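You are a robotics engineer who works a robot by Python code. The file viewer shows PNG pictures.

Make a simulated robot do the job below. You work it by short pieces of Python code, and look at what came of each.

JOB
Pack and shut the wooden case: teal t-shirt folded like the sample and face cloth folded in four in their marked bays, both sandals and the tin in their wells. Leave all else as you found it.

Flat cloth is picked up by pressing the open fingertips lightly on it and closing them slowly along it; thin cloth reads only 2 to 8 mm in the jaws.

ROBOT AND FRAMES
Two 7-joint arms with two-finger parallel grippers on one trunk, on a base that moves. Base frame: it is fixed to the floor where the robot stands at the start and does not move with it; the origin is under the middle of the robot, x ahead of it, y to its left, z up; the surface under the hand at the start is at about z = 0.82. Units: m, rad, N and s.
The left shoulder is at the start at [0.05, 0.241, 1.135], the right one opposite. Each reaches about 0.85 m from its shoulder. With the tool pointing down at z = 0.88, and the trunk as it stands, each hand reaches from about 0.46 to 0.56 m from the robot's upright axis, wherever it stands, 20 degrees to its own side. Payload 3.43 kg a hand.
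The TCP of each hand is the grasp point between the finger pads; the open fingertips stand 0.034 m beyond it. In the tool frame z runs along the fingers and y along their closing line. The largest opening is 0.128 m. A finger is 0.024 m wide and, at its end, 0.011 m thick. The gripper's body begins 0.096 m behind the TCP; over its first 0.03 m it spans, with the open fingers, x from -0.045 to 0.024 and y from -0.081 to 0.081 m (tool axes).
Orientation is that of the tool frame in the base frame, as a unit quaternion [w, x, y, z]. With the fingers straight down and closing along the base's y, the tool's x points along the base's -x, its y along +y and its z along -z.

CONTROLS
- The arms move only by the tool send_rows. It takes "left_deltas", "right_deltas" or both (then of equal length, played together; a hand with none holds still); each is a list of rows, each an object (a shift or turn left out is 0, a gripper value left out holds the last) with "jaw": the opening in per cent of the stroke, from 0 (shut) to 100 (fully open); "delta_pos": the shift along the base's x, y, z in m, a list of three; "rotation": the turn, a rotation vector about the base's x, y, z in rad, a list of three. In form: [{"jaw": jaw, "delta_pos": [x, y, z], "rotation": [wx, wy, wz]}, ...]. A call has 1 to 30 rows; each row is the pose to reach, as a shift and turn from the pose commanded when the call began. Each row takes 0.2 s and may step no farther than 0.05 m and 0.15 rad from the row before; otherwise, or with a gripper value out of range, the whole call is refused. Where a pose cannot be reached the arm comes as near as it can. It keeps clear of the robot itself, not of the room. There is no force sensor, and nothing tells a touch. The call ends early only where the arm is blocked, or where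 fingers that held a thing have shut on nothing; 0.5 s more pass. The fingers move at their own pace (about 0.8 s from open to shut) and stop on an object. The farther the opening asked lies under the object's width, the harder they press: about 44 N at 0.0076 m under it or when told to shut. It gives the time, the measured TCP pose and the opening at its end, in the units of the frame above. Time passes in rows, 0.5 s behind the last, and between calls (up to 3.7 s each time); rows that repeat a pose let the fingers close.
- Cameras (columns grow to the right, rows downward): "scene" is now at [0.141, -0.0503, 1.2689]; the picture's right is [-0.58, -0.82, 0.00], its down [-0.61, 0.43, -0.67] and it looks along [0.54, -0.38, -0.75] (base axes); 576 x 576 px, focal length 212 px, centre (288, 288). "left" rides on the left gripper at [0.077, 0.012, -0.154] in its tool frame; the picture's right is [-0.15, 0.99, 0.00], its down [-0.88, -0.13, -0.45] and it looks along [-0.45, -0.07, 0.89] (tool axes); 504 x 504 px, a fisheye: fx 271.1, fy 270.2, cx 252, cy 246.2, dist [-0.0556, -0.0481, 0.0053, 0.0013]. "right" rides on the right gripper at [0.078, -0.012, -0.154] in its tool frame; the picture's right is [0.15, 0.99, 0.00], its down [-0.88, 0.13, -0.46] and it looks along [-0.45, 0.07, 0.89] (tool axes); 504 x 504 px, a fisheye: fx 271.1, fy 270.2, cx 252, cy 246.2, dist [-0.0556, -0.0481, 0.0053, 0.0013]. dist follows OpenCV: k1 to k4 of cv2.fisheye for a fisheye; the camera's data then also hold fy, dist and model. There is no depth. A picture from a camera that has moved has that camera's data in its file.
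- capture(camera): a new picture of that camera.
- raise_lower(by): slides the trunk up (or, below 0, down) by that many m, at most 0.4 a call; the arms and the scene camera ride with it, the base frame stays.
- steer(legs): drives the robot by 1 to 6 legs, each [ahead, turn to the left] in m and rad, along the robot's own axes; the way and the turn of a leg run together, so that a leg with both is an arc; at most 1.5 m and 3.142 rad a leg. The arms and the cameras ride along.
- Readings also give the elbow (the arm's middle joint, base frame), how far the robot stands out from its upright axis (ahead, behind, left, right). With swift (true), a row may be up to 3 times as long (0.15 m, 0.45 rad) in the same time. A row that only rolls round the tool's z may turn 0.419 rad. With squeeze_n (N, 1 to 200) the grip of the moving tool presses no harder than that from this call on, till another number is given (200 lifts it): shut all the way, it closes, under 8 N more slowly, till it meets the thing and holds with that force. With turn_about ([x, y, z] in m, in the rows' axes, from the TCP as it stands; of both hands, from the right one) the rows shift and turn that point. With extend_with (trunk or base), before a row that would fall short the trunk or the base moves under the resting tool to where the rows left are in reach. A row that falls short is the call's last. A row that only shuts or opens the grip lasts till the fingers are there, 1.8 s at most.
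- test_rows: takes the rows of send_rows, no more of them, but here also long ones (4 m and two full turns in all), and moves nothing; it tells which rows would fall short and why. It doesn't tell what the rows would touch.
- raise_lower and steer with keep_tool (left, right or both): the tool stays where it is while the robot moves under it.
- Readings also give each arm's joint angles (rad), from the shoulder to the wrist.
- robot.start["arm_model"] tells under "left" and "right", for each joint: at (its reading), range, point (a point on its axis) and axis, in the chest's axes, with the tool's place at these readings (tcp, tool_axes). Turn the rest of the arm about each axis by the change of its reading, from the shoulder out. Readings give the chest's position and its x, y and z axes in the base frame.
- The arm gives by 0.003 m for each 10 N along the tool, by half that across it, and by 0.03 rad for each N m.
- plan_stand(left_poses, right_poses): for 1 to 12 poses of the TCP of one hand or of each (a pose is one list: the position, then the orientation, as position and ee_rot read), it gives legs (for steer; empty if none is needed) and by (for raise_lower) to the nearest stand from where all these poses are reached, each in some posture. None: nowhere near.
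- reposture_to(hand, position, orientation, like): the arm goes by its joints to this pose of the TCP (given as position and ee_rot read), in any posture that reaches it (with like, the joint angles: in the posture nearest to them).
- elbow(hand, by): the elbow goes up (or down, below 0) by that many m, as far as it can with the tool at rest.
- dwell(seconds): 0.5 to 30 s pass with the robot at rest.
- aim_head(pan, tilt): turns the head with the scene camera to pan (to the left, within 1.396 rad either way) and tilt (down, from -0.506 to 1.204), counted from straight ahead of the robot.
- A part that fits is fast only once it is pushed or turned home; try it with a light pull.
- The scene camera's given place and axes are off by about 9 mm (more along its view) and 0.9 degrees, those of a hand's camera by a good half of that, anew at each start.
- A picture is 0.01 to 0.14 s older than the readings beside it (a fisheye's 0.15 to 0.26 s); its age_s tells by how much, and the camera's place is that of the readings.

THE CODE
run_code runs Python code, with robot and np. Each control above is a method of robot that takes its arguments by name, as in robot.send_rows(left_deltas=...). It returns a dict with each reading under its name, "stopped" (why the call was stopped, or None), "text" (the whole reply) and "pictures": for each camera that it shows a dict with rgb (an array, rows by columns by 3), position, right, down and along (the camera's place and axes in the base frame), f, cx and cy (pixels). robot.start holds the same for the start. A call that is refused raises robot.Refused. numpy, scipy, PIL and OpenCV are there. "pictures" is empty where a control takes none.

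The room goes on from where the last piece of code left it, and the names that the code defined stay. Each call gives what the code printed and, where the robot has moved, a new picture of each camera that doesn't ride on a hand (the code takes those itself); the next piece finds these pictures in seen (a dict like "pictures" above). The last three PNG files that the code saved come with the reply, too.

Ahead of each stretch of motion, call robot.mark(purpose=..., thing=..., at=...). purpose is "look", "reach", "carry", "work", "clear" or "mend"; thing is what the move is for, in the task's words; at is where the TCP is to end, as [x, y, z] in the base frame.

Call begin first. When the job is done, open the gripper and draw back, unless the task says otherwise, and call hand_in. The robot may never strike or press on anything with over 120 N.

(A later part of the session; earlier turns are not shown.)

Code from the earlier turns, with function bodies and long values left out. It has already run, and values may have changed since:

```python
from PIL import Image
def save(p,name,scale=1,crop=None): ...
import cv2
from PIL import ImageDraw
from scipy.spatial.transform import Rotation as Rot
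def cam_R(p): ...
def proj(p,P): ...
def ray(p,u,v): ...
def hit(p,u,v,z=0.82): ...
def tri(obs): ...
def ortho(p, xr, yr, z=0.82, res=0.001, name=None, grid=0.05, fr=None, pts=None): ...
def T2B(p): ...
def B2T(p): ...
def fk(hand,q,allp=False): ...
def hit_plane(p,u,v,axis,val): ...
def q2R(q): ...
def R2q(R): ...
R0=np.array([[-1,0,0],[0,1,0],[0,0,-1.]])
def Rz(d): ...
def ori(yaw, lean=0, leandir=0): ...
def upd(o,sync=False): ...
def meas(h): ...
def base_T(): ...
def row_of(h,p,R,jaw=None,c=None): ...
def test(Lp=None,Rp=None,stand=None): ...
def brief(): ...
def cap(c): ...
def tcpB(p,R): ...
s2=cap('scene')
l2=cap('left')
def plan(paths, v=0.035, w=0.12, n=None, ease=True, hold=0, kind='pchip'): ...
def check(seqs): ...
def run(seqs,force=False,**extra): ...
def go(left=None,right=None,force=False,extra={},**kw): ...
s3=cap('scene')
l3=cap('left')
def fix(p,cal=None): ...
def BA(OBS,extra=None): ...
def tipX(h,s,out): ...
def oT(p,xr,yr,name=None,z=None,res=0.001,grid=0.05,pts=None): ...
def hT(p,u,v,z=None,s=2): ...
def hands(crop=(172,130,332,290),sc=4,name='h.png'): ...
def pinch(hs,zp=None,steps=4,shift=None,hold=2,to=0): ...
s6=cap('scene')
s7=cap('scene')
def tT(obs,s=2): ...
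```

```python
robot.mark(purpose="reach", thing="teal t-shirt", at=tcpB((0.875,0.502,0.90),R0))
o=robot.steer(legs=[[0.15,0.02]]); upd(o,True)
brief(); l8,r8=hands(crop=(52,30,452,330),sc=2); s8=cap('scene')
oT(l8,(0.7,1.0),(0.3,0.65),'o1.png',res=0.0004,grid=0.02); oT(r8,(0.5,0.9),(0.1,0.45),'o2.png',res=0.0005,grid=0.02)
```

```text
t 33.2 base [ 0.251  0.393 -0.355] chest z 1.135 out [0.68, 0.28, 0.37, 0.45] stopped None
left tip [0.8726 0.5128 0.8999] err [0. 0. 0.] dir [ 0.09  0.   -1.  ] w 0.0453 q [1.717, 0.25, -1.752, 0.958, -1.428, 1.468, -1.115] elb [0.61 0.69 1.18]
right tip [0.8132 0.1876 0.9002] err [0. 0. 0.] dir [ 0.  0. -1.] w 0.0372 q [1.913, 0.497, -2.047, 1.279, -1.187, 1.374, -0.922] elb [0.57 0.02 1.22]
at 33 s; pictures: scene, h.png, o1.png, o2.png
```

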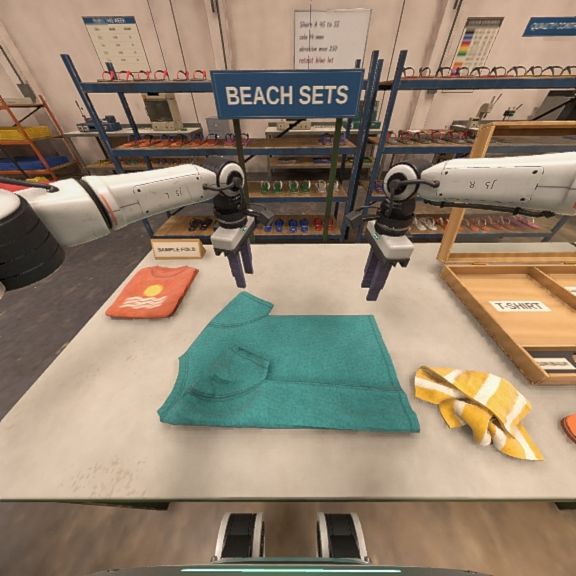

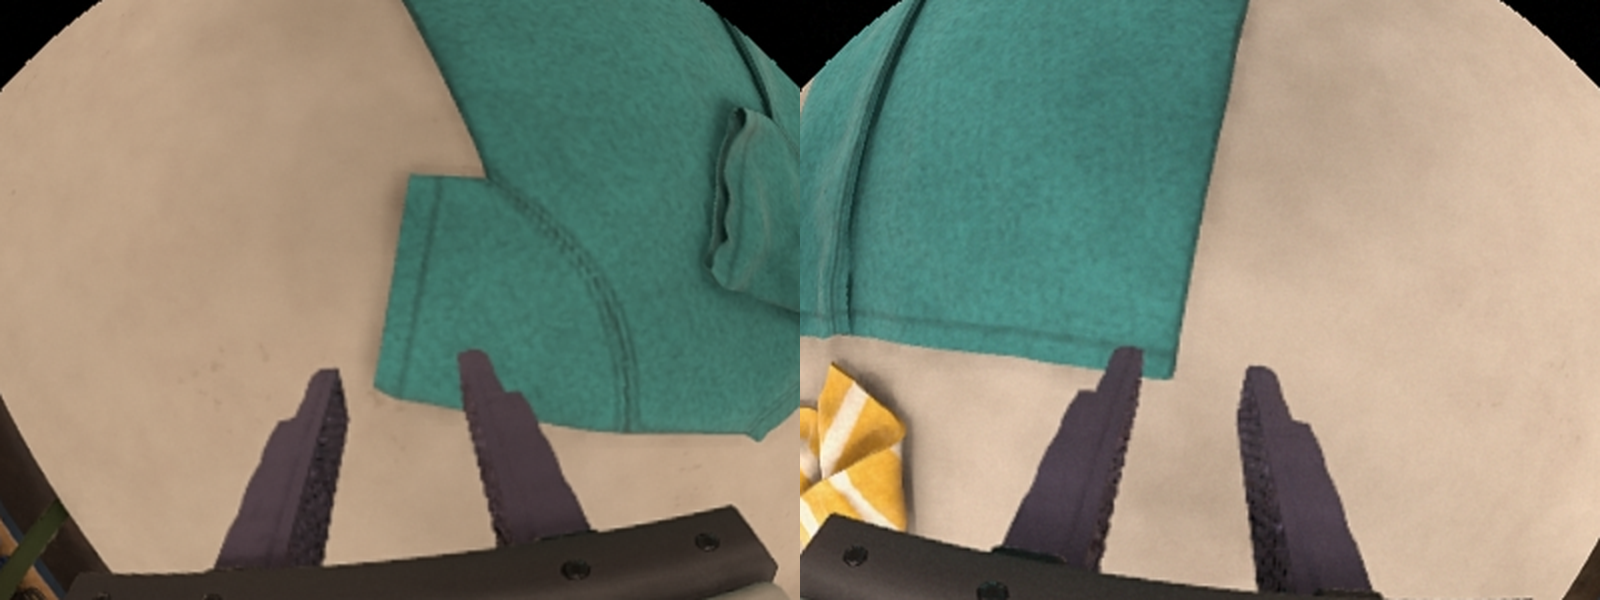

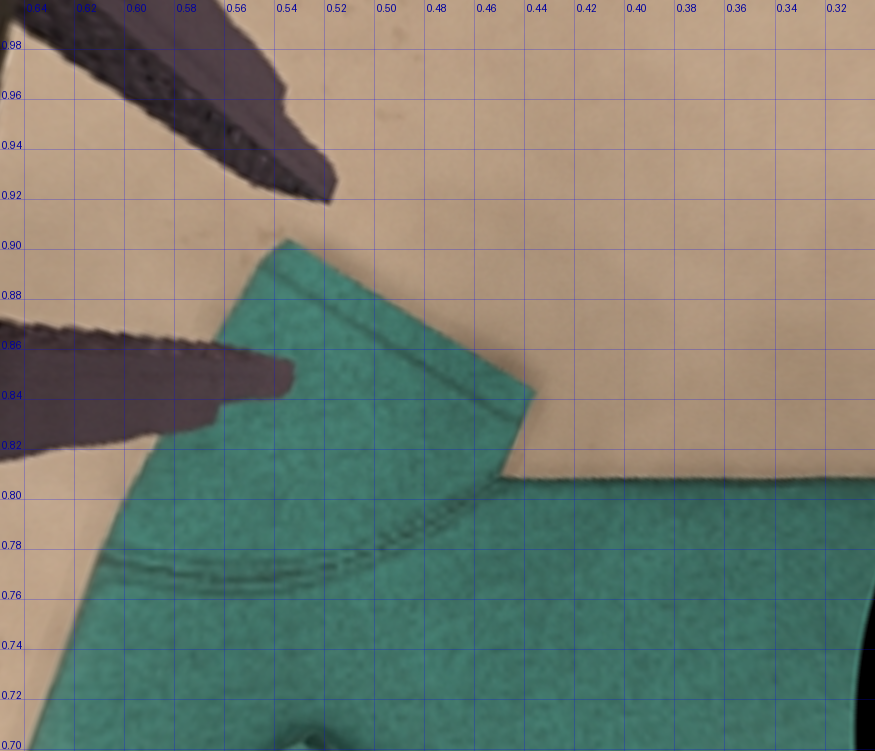

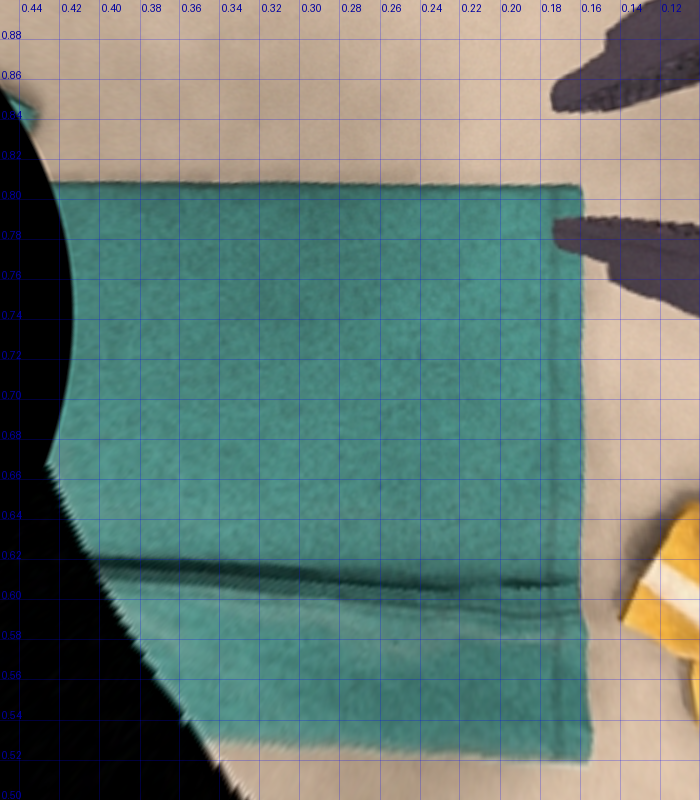

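```python
robot.mark(purpose="reach", thing="teal t-shirt", at=tcpB((0.870,0.508,0.819),R0))
o=go(left=[((0.870,0.508,0.838),ori(61),27),((0.870,0.508,0.819),ori(61),27)],
     right=[((0.7915,0.180,0.838),ori(-90),27),((0.7915,0.180,0.819),ori(-90),27)],v=[0.025,0.01])
brief()
if o:
    o=pinch(['left','right'],steps=5,hold=1,shift={'left':(-0.0115,0.0065,0),'right':(-0.013,0,0)})
    brief(); l4,r4=hands()
```

```text
t 34.8 base [ 0.252  0.393 -0.355] chest z 1.1353 out [0.68, 0.28, 0.34, 0.46] stopped None
left tip [0.8705 0.5076 0.8223] err [ 0.5 -0.4  3.3] dir [-0. -0. -1.] w 0.0349 q [1.564, 0.148, -1.761, 0.749, -1.431, 1.435, -1.482] elb [0.61 0.66 1.13]
right tip [0.7921 0.18   0.8222] err [ 0.6 -0.   3.2] dir [ 0.  0. -1.] w 0.0343 q [1.806, 0.552, -2.096, 1.398, -1.29, 1.22, -0.836] elb [0.57 0.   1.19]
t 36.4 base [ 0.252  0.393 -0.355] chest z 1.135 out [0.67, 0.28, 0.36, 0.47] stopped None
left tip [0.8599 0.514  0.8224] err [ 1.4 -0.5  3.4] dir [ 0. -0. -1.] w 0.0034 q [1.576, 0.213, -1.768, 0.873, -1.442, 1.424, -1.424] elb [0.61 0.68 1.13]
right tip [0.7802 0.1806 0.8223] err [1.7 0.6 3.3] dir [ 0.01 -0.   -1.  ] w 0.0053 q [1.822, 0.579, -2.103, 1.47, -1.309, 1.208, -0.794] elb [ 0.56 -0.    1.19]
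at 36 s; pictures: scene, h.png
```

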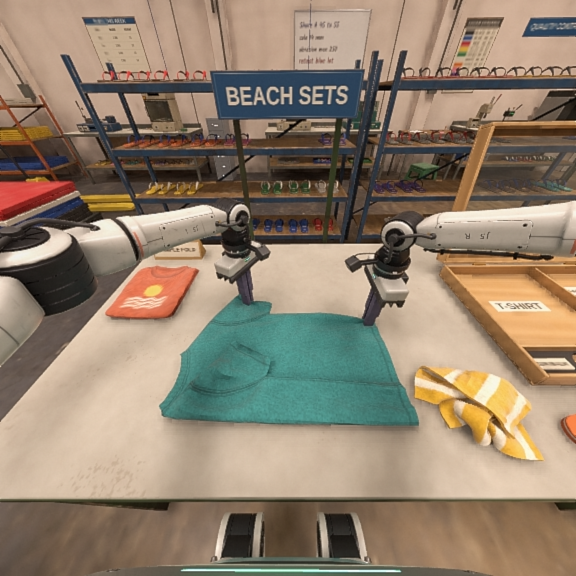

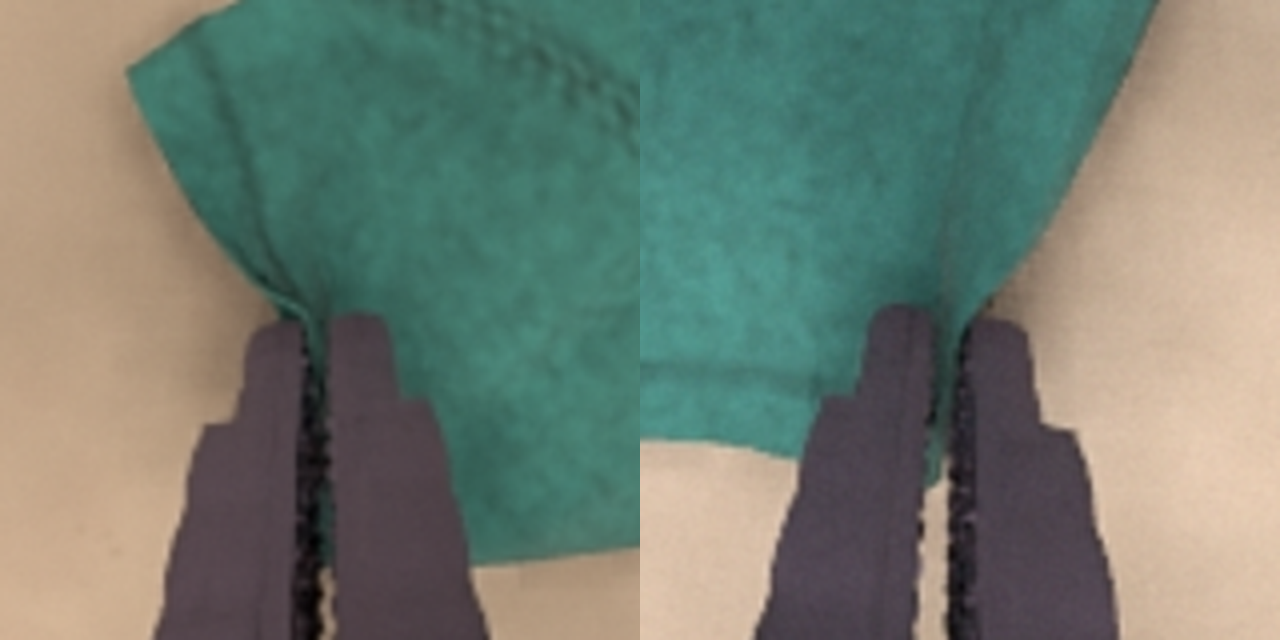

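```python
s9=cap('scene')
oT(s8,(0.45,0.95),(0.08,0.75),'o1.png',res=0.0006,z=0.827,grid=0.02); oT(s9,(0.45,0.95),(0.08,0.75),'o2.png',res=0.0006,z=0.827,grid=0.02)
```

```text
at 36 s; pictures: o1.png, o2.png
```

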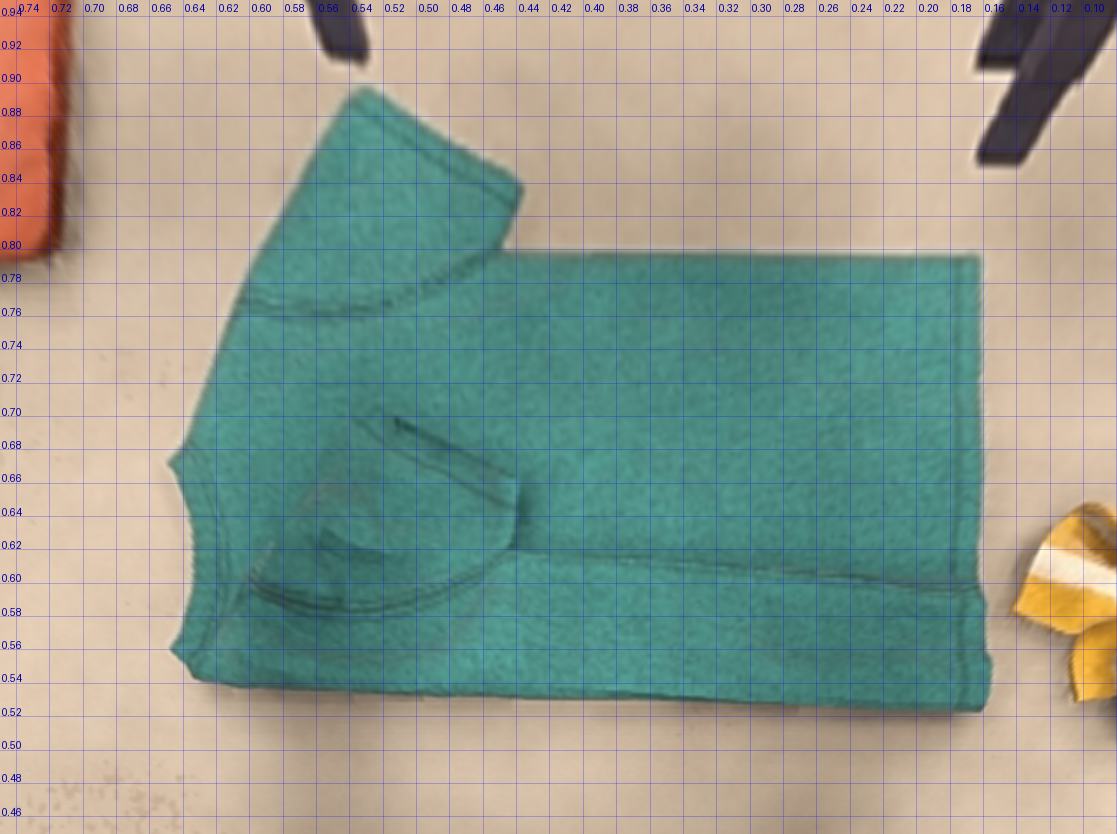

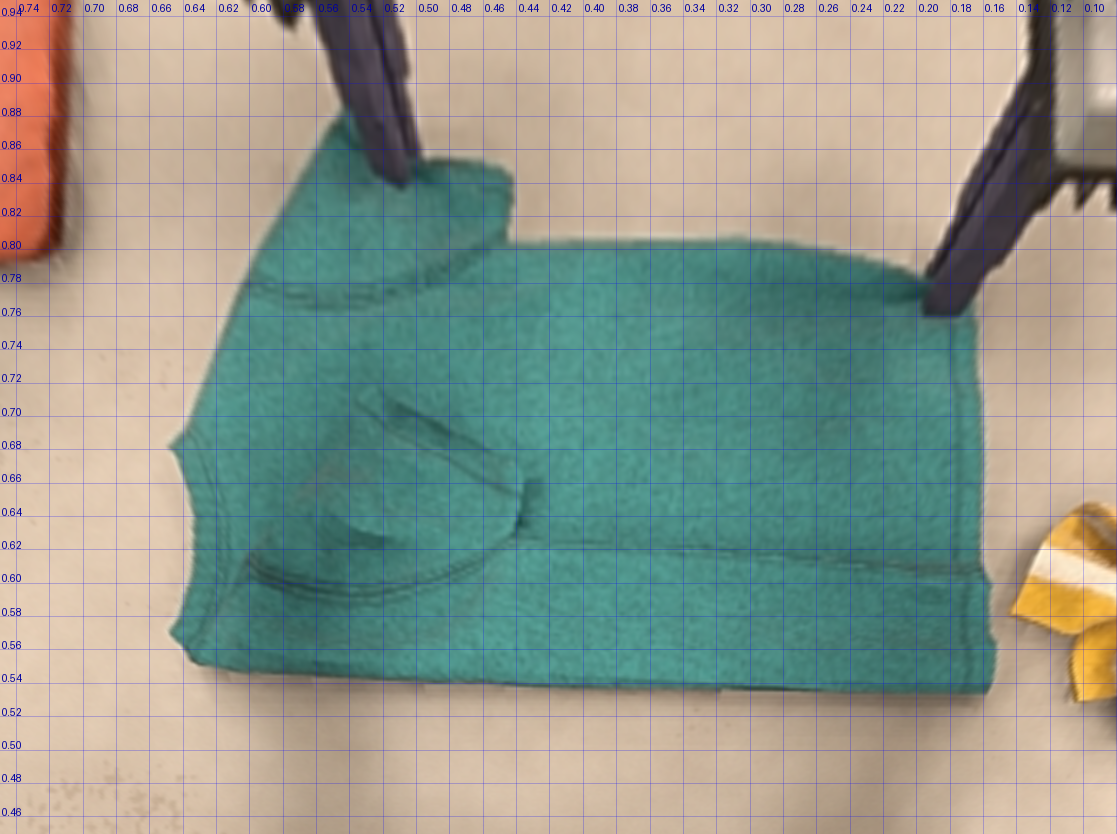

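```python
Lp=[];Rp=[]
for a in np.linspace(0,180,9)[1:]:
    f=a/180; c=np.cos(np.radians(a)); s=np.sin(np.radians(a))
    Lp.append(((0.739+c*0.120,0.515,0.824+0.108*s+0.024*f),ori(61+55*f,15*f,0)))
    Rp.append(((0.726+c*0.053,0.180,0.824+0.046*s+0.017*f),ori(-90,22*f,0)))
robot.mark(purpose="work", thing="teal t-shirt", at=tcpB(*Lp[-1]))
o=go(left=Lp,right=Rp,v=0.026,kind='cubic')
brief(); l6,r6=hands(crop=(52,30,452,330),sc=2); s6=cap('scene')
oT(s6,(0.45,0.95),(0.08,0.75),'o1.png',res=0.0006,z=0.827,grid=0.02)
```

```text
t 40.1 base [ 0.252  0.393 -0.355] chest z 1.1353 out [0.43, 0.28, 0.48, 0.55] stopped None
left tip [0.619  0.5148 0.8478] err [-0.  -0.2 -0.2] dir [ 0.26 -0.   -0.97] w 0.0034 q [1.789, 0.653, -1.894, 2.346, -1.845, 1.346, 0.62] elb [0.56 0.81 1.18]
right tip [0.6733 0.1799 0.8406] err [ 0.3 -0.1 -0.4] dir [ 0.37 -0.   -0.93] w 0.0033 q [1.939, 0.939, -2.159, 2.339, -2.019, 1.157, -0.077] elb [ 0.49 -0.09  1.2 ]
at 40 s; pictures: scene, h.png, o1.png
```

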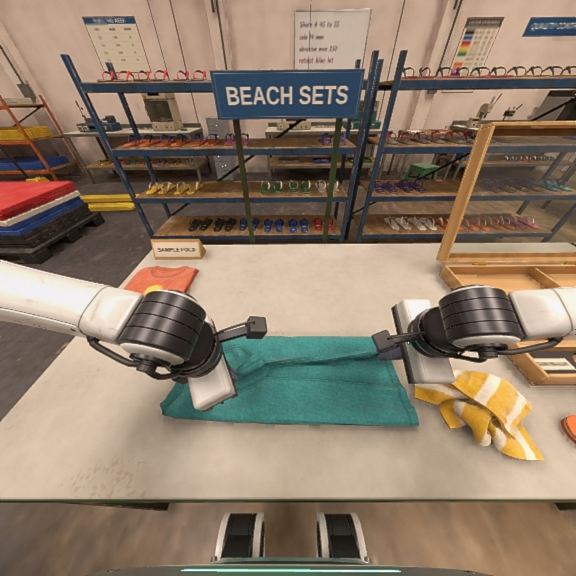

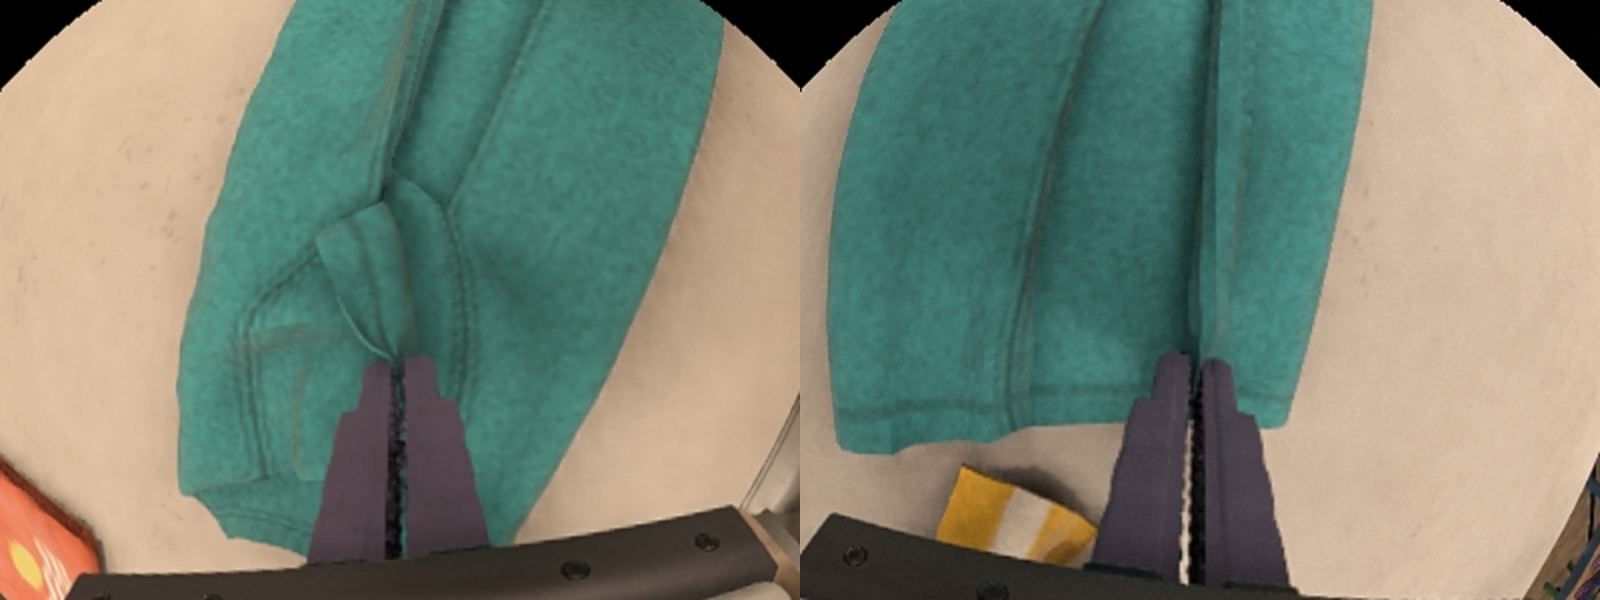

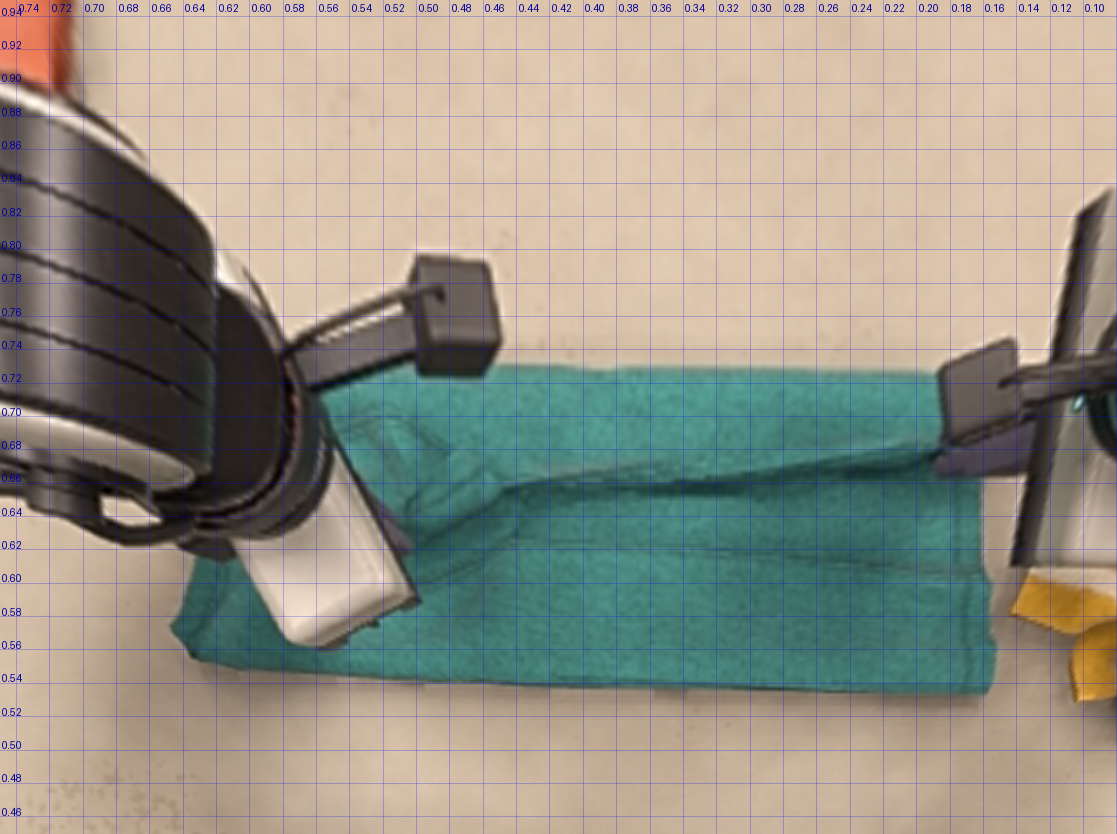

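```python
robot.mark(purpose="clear", thing="teal t-shirt", at=tcpB((0.56,0.50,0.92),R0))
o=go(left=[((0.621,0.513,0.846),ori(116,12,0),40),((0.612,0.510,0.842),ori(114,6,0),40),((0.560,0.497,0.843),ori(110,6,180),40),((0.545,0.49,0.92),ori(95,8,180),40)],
     right=[((0.674,0.180,0.841),ori(-90,18,0),38),((0.666,0.180,0.838),ori(-90,12,0),38),((0.630,0.180,0.840),ori(-90,2,0),38),((0.63,0.175,0.92),ori(-105),35)],v=[0.01,0.01,0.015,0.03])
brief(); l7,r7=hands(crop=(52,30,452,330),sc=2); s7=cap('scene')
oT(l7,(0.45,0.82),(0.25,0.7),'o1.png',res=0.0005,z=0.83,grid=0.02); oT(r7,(0.45,0.82),(0.05,0.5),'o2.png',res=0.0005,z=0.827,grid=0.02)
```

```text
t 42.8 base [ 0.252  0.393 -0.355] chest z 1.1351 out [0.45, 0.28, 0.46, 0.54] stopped None
left tip [0.5453 0.4902 0.9203] err [0.3 0.2 0.3] dir [-0.14 -0.   -0.99] w 0.0516 q [1.854, 0.593, -1.669, 2.178, -1.203, 1.489, 0.072] elb [0.56 0.79 1.21]
right tip [0.6306 0.1752 0.9202] err [0.6 0.2 0.2] dir [-0.  0. -1.] w 0.0454 q [2.107, 0.911, -2.005, 2.115, -1.29, 1.41, -0.204] elb [ 0.48 -0.08  1.23]
at 43 s; pictures: scene, h.png, o1.png, o2.png
```

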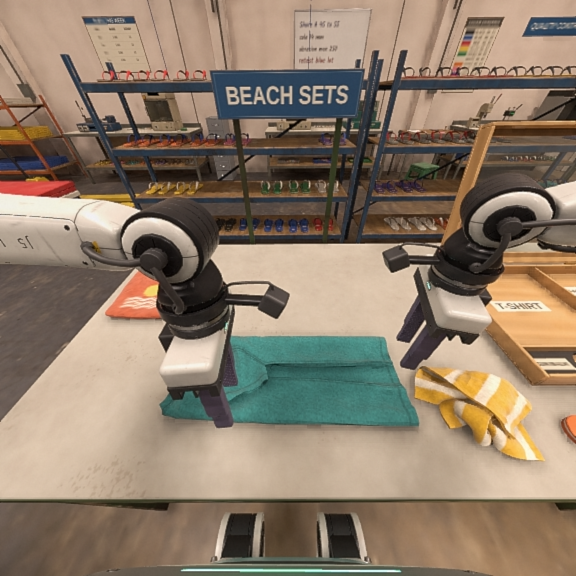

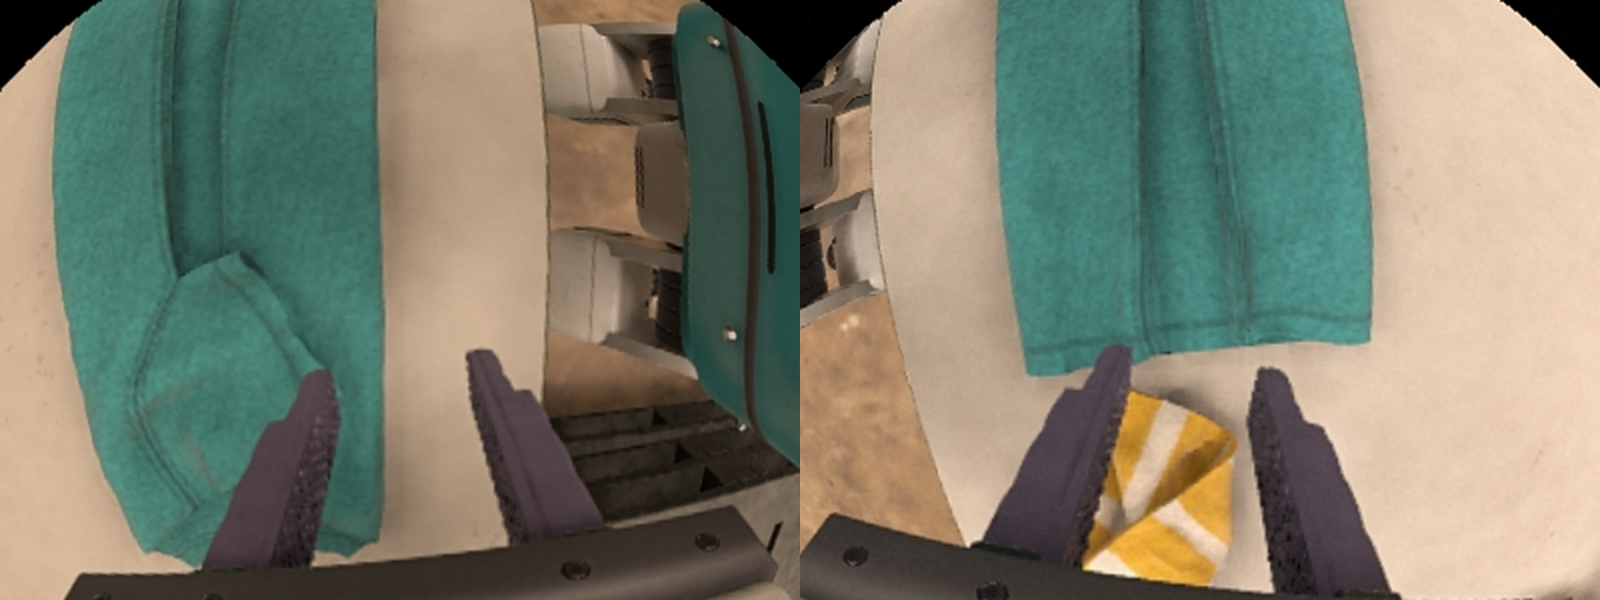

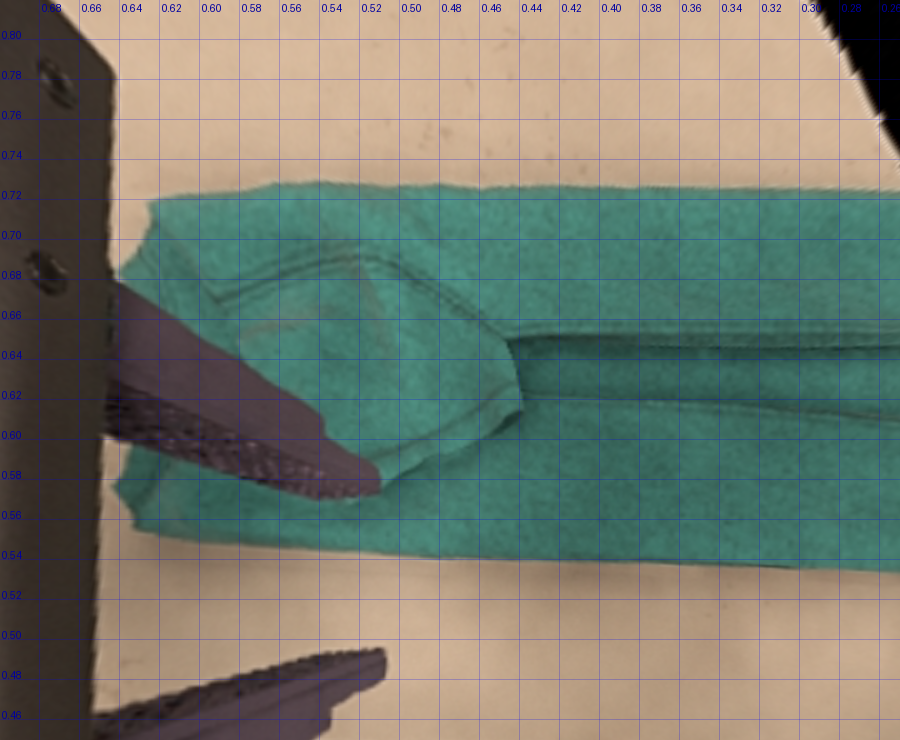

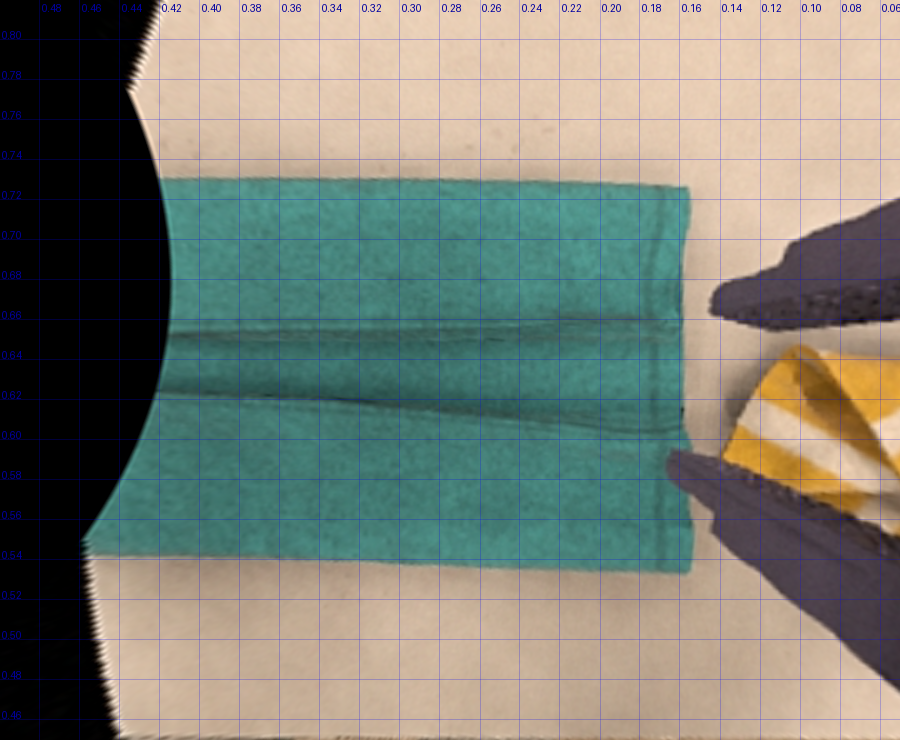

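```python
def ori2(yaw,lx=0,ly=0):
    # fingers lean lx deg toward +x' and ly deg toward +y'
    return Rot.from_euler('x',ly,degrees=True).as_matrix()@Rot.from_euler('y',-lx,degrees=True).as_matrix()@Rz(yaw)@R0
print(ori2(0,10,0)[:,2],ori2(0,0,10)[:,2])
def short(t): return 'OK' if t.strip()=='every row is in reach' else t[:330]
for st in [(0.252,0.393,0),(0.252,0.393,12),(0.252,0.393,20),(0.20,0.393,12),(0.20,0.393,20),(0.16,0.393,15)]:
  for lf,ln in[(0,15),(-8,12),(-8,22)]:
    r=test([((0.72,0.6,0.93),ori2(180,lf)),((0.707,0.612,0.88),ori2(180,lf)),((0.707,0.612,0.82),ori2(180,lf)),((0.707,0.5,0.97),ori2(180,lf))],
           [((0.60,0.3,0.93),ori2(-180,ln)),((0.566,0.62,0.88),ori2(-180,ln)),((0.566,0.62,0.82),ori2(-180,ln)),((0.566,0.5,0.97),ori2(-180,ln))],stand=st)
    print(st,lf,ln,short(r['text']))
```

```text
[ 0.17364818  0.         -0.98480775] [ 0.          0.17364818 -0.98480775]
(0.252, 0.393, 0) 0 15 right hand would fall short: row 2, 3, 4 (row 2: the arm would meet the robot's body; short by 0.07 m and 0.0 rad; no clear posture reaches the last pose from here; it does with the base -0.1 m ahead and 0.0 to the left and the trunk moved by -0.15; with extend_with the robot looks for a place from which the rows are in reach)
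(0.252, 0.393, 0) -8 12 right hand would fall short: row 2, 3, 4 (row 2: the arm would meet the robot's body; short by 0.067 m and 0.0 rad; no clear posture reaches the last pose from here; it does with the base -0.1 m ahead and 0.0 to the left and the trunk moved by -0.15; it does with the tool turned by [0.209, -0.471, 0.07] rad about the base axes; 
(0.252, 0.393, 0) -8 22 right hand would fall short: row 2, 3, 4 (row 2: the arm would meet the robot's body; short by 0.081 m and 0.0 rad; the last pose is in reach with the trunk moved by -0.05 m; with extend_with the robot looks for a place from which the rows are in reach)
(0.252, 0.393, 12) 0 15 right hand would fall short: row 2, 3 (row 2: the arm would meet the robot's body; short by 0.006 m and 0.0 rad; the last pose is in reach with the trunk moved by 0.05 m; with extend_with the robot looks for a place from which the rows are in reach)
(0.252, 0.393, 12) -8 12 OK
(0.252, 0.393, 12) -8 22 right hand would fall short: row 1, 2, 3 (row 1: joint 4 at its end (1 is at the shoulder); short by 0.026 m and 0.419 rad; no clear posture reaches the last pose from here; it does with the base -0.1 m ahead and 0.0 to the left and the trunk moved by -0.15; it does with the tool turned by [0.209, -0.122, 0.105] rad about the ba
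(0.252, 0.393, 20) 0 15 right hand would fall short: row 1, 2 (row 1: joint 4 at its end (1 is at the shoulder); short by 0.027 m and 0.471 rad; the last pose is in reach with the trunk moved by -0.15 m; with extend_with the robot looks for a place from which the rows are in reach)
(0.252, 0.393, 20) -8 12 right hand would fall short: row 1 (row 1: joint 4 at its end (1 is at the shoulder); short by 0.019 m and 0.314 rad; the last pose is in reach with the trunk moved by -0.15 m; with extend_with the robot looks for a place from which the rows are in reach)
(0.252, 0.393, 20) -8 22 right hand would fall short: row 1, 2 (row 1: joint 4 at its end (1 is at the shoulder); short by 0.043 m and 0.698 rad; the last pose is in reach with the trunk moved by 0.05 m; with extend_with the robot looks for a place from which the rows are in reach)
(0.2, 0.393, 12) 0 15 OK
(0.2, 0.393, 12) -8 12 OK
(0.2, 0.393, 12) -8 22 OK
(0.2, 0.393, 20) 0 15 OK
(0.2, 0.393, 20) -8 12 left hand would fall short: row 4 (row 4: the arm would meet the robot's body; short by 0.02 m and 0.0 rad; the last pose is in reach with the trunk moved by 0.05 m; with extend_with the robot looks for a place from which the rows are in reach)
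(0.2, 0.393, 20) -8 22 left hand would fall short: row 4 (row 4: the arm would meet the robot's body; short by 0.02 m and 0.0 rad; the last pose is in reach with the trunk moved by 0.05 m; with extend_with the robot looks for a place from which the rows are in reach)
right hand would fall short: row 1 (row 1: joint 4 at its end (1 is at the shoulder);
(0.16, 0.393, 15) 0 15 OK
(0.16, 0.393, 15) -8 12 left hand would fall short: row 1, 3, 4 (row 1: the arm is stretched; short by 0.004 m and 0.017 rad; no clear posture reaches the last pose from here; it does with the base 0.1 m ahead and 0.0 to the left; it does with the tool turned by [-0.157, -0.209, 0.0] rad about the base axes; with extend_with the robot looks for a place
(0.16, 0.393, 15) -8 22 left hand would fall short: row 1, 4 (row 1: the arm is stretched; short by 0.004 m and 0.017 rad; no clear posture reaches the last pose from here; it does with the base 0.1 m ahead and 0.0 to the left; it does with the tool turned by [-0.157, -0.209, 0.0] rad about the base axes; with extend_with the robot looks for a place fr
at 43 s; pictures: scene
```

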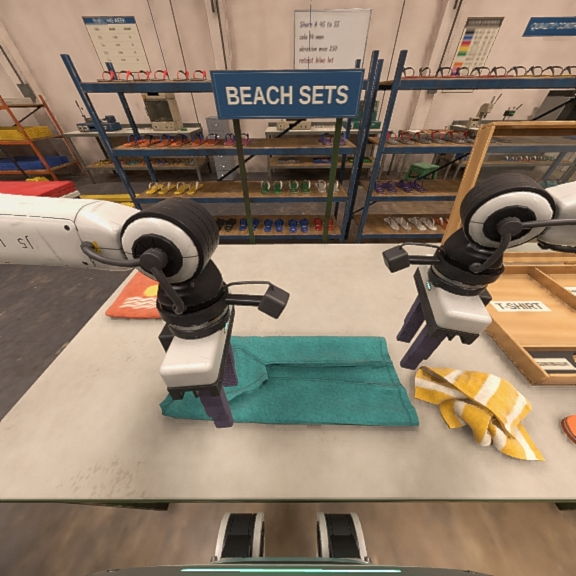

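```python
for sep in (0.0,0.08,0.12,0.14,0.16):
  for ln in (0,12):
    r=test([((0.72,0.6,0.93),ori2(180,0)),((0.707,0.612,0.88),ori2(180,0)),((0.707,0.612,0.83),ori2(180,0))],
           [((0.60,0.3,0.93),ori2(-180,ln)),((0.707-sep,0.62,0.88),ori2(-180,ln)),((0.707-sep,0.62,0.83),ori2(-180,ln))],stand=(0.2,0.393,12))
    print(sep,ln,short(r['text'])[:200])
# outline of the left gripper in its tool frame, from the head picture s7 (plane y_tool=0)
st=s7['st']; Rl=q2R(st['left_ee_rot']); Pl=np.array(st['left_position']); q=fix(s7)
xs=np.arange(-0.12,0.16,0.0004); zs=np.arange(-0.32,0.05,0.0004)
def side(s,h,name):
    st=s['st']; Rl=q2R(st[h+'_ee_rot']); Pl=np.array(st[h+'_position']); q=fix(s)
    Z,X=np.meshgrid(zs,xs,indexing='ij'); P=Pl+X[...,None]*Rl[:,0]+Z[...,None]*Rl[:,2]
    uv=proj(q,P).astype(np.float32)-0.5
    I=Image.fromarray(cv2.remap(np.asarray(s['rgb']).astype(np.uint8),uv[...,0],uv[...,1],cv2.INTER_CUBIC)); d=ImageDraw.Draw(I,'RGBA')
    for x in np.arange(-0.12,0.16,0.02): c=(x-xs[0])/0.0004; d.line([(c,0),(c,I.height)],fill=(255,0,0,90)); d.text((c+2,2),f'{x:.2f}',fill=(255,0,0,255))
    for z in np.arange(-0.32,0.05,0.02): c=(z-zs[0])/0.0004; d.line([(0,c),(I.width,c)],fill=(255,0,0,90)); d.text((2,c+2),f'{z:.2f}',fill=(255,0,0,255))
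    I.save(name)
side(s3,'left','o1.png'); side(s8,'right','o2.png')
```

```text
0.0 0 left hand would fall short: row 3 (row 3: the arm would meet the other arm; short by 0.039 m and 0.0 rad; another posture of the arm reaches the last pose; with extend_with the robot looks for a place
0.0 12 left hand would fall short: row 3 (row 3: the arm would meet the other arm; short by 0.011 m and 0.0 rad; another posture of the arm reaches the last pose; with extend_with the robot looks for a place
0.08 0 left hand would fall short: row 2, 3 (row 2: the arm would meet the other arm; short by 0.007 m and 0.0 rad; another posture of the arm reaches the last pose; with extend_with the robot looks for a pl
0.08 12 left hand would fall short: row 2, 3 (row 2: the arm would meet the other arm; short by 0.008 m and 0.0 rad; another posture of the arm reaches the last pose; with extend_with the robot looks for a pl
0.12 0 left hand would fall short: row 2, 3 (row 2: the arm would meet the other arm; short by 0.006 m and 0.0 rad; another posture of the arm reaches the last pose; with extend_with the robot looks for a pl
0.12 12 OK
0.14 0 OK
0.14 12 OK
0.16 0 OK
0.16 12 OK
at 43 s; pictures: scene, o1.png, o2.png
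```

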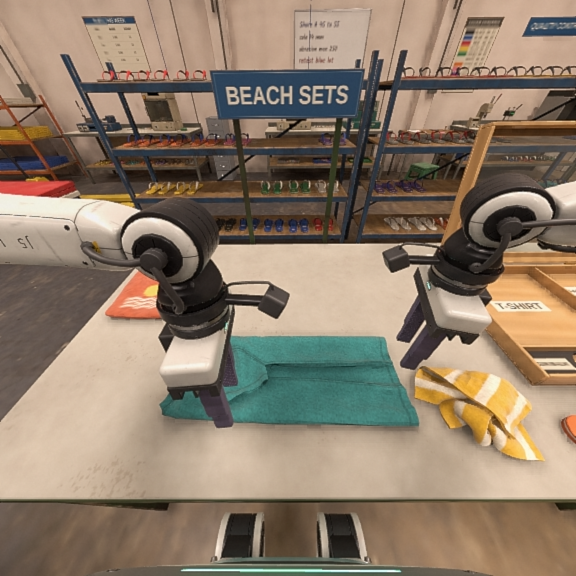

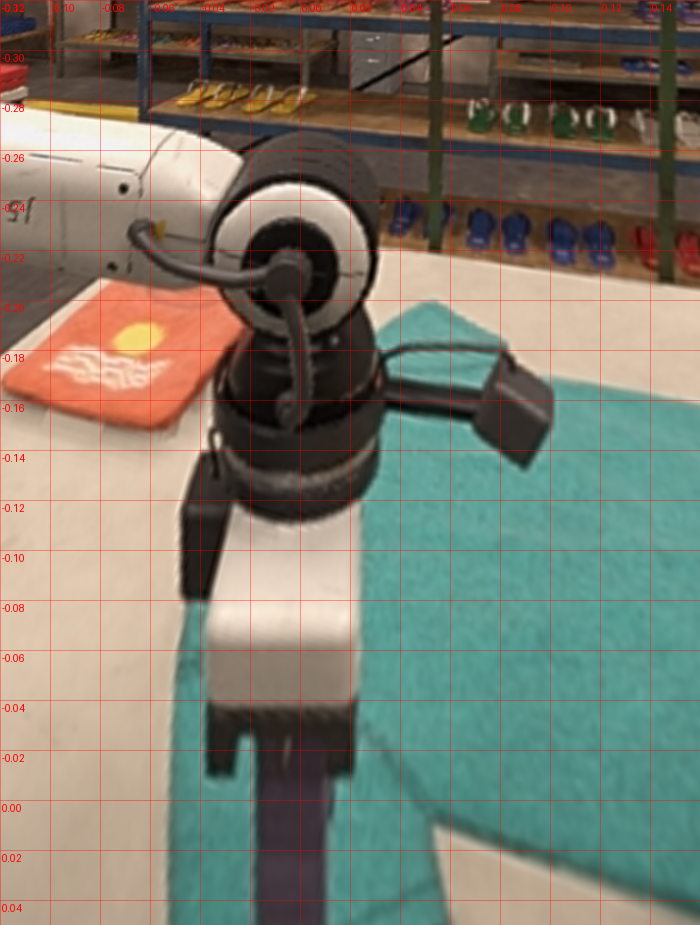

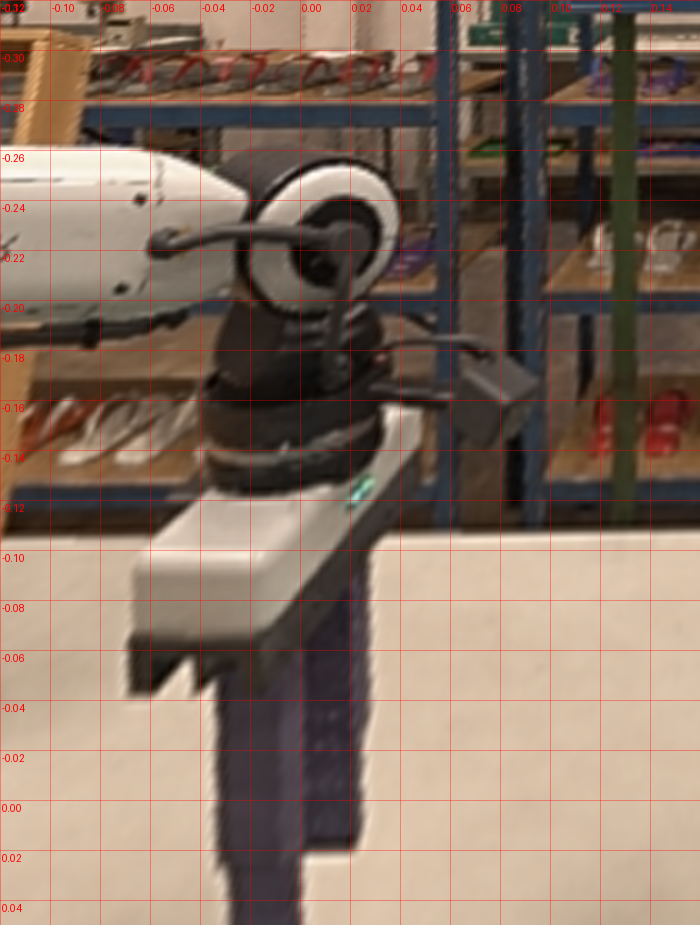

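```python
for st in [(0.21,0.393,-10),(0.21,0.393,-18),(0.21,0.393,-25),(0.21,0.393,-32),(0.24,0.393,-18),(0.24,0.393,-25)]:
  for ly in (10,20):
    r=test([((0.707,0.42,0.97),ori2(180,0)),((0.707,0.25,0.9),ori2(180,5,ly)),((0.707,0.175,0.82),ori2(180,5,ly))],
           [((0.60,0.2,0.93),ori2(-180,5)),((0.556,0.25,0.9),ori2(-180,12,ly)),((0.556,0.175,0.82),ori2(-180,12,ly))],stand=st)
    print(st,ly,short(r['text'])[:160])
for st in [(0.21,0.393,12),(0.21,0.393,-18),(0.21,0.393,-25),(0.21,0.393,-3)]:
    r=test([((0.707,0.45,0.97),ori2(180,0)),((0.707,0.39,1.01),ori2(180,5,0))],
           [((0.60,0.2,0.93),ori2(-180,5)),((0.56,0.39,1.01),ori2(-180,12,0))],stand=st)
    print('apex',st,short(r['text'])[:160])
```

```text
(0.21, 0.393, -10) 10 left hand would fall short: row 3 (row 3: the arm would meet the robot's body; short by 0.091 m and 0.0 rad; no clear posture reaches the last pose from here; i
(0.21, 0.393, -10) 20 left hand would fall short: row 2, 3 (row 2: the arm would meet the robot's body; short by 0.027 m and 0.052 rad; no clear posture reaches the last pose from he
(0.21, 0.393, -18) 10 left hand would fall short: row 3 (row 3: the arm would meet the robot's body; short by 0.012 m and 0.0 rad; no clear posture reaches the last pose from here; i
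(0.21, 0.393, -18) 20 left hand would fall short: row 3 (row 3: the arm would meet the robot's body; short by 0.079 m and 0.0 rad; no clear posture reaches the last pose from here; i
(0.21, 0.393, -25) 10 OK
(0.21, 0.393, -25) 20 left hand would fall short: row 3 (row 3: the arm would meet the robot's body; short by 0.012 m and 0.0 rad; no clear posture reaches the last pose from here; i
(0.21, 0.393, -32) 10 OK
(0.21, 0.393, -32) 20 OK
(0.24, 0.393, -18) 10 OK
(0.24, 0.393, -18) 20 left hand would fall short: row 3 (row 3: the arm would meet the robot's body; short by 0.069 m and 0.0 rad; no clear posture reaches the last pose from here; i
(0.24, 0.393, -25) 10 OK
(0.24, 0.393, -25) 20 OK
apex (0.21, 0.393, 12) OK
apex (0.21, 0.393, -18) OK
apex (0.21, 0.393, -25) OK
apex (0.21, 0.393, -3) OK
at 43 s; pictures: scene
```

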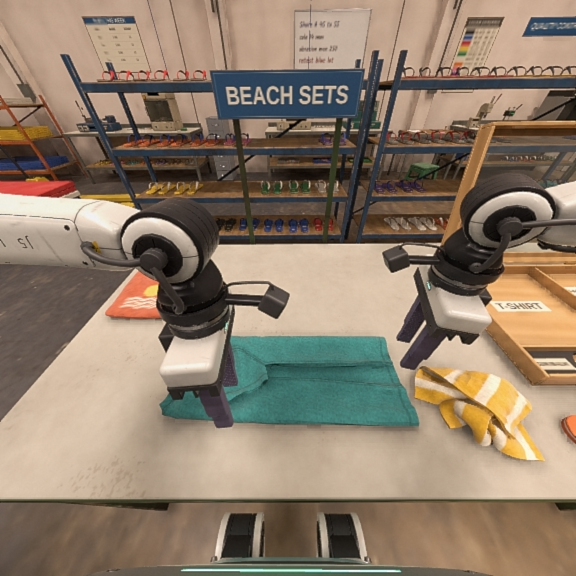

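```python
robot.mark(purpose="reach", thing="teal t-shirt", at=tcpB((0.707,0.612,0.875),R0))
o=robot.steer(legs=[[-0.04,float(np.radians(12.4))]]); upd(o,True); brief()
seq=plan({'left':[((0.64,0.61,0.92),ori2(150,0),33),((0.707,0.612,0.885),ori2(180,0),33),((0.707,0.612,0.875),ori2(180,0),33)],
          'right':[((0.60,0.40,0.92),ori2(-150,5),33),((0.566,0.57,0.895),ori2(-180,12),33),((0.566,0.618,0.875),ori2(-180,12),33)]})
print(len(seq['left']),check(seq))
```

```text
t 44.2 base [ 0.213  0.388 12.079] chest z 1.1351 out [0.45, 0.28, 0.46, 0.54] stopped None
left tip [0.4764 0.5463 0.9199] err [0. 0. 0.] dir [-0.14 -0.03 -0.99] w 0.0516 q [1.852, 0.592, -1.67, 2.178, -1.203, 1.487, 0.073] elb [0.43 0.84 1.21]
right tip [0.6266 0.2564 0.9201] err [0. 0. 0.] dir [-0. -0. -1.] w 0.0454 q [2.107, 0.913, -2.004, 2.117, -1.292, 1.412, -0.204] elb [ 0.54 -0.03  1.23]
17 every row is in reach
at 44 s; pictures: scene
```

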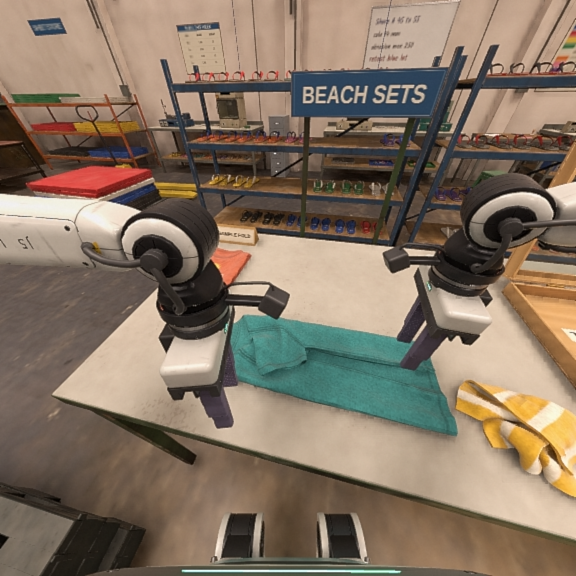

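```python
o=run(seq); brief(); l9,r9=hands(crop=(52,30,452,330),sc=2); s9=cap('scene')
oT(l9,(0.6,0.8),(0.5,0.72),'o1.png',res=0.0003,z=0.827,grid=0.02); oT(r9,(0.5,0.76),(0.48,0.72),'o2.png',res=0.0003,z=0.827,grid=0.02)
```

```text
t 49.0 base [ 0.213  0.388 12.193] chest z 1.1343 out [0.63, 0.28, 0.41, 0.3] stopped None
left tip [0.7069 0.6124 0.8746] err [-0.1  0.4 -0.4] dir [ 0.  0. -1.] w 0.0426 q [1.763, 0.398, -1.836, 1.379, -1.361, 1.417, 0.731] elb [0.47 0.8  1.18]
right tip [0.5662 0.6184 0.8746] err [ 0.2  0.4 -0.4] dir [ 0.21 -0.   -0.98] w 0.0424 q [1.669, -0.276, -1.648, 1.379, -1.662, 1.552, 1.869] elb [0.57 0.33 1.16]
at 49 s; pictures: scene, h.png, o1.png, o2.png
```

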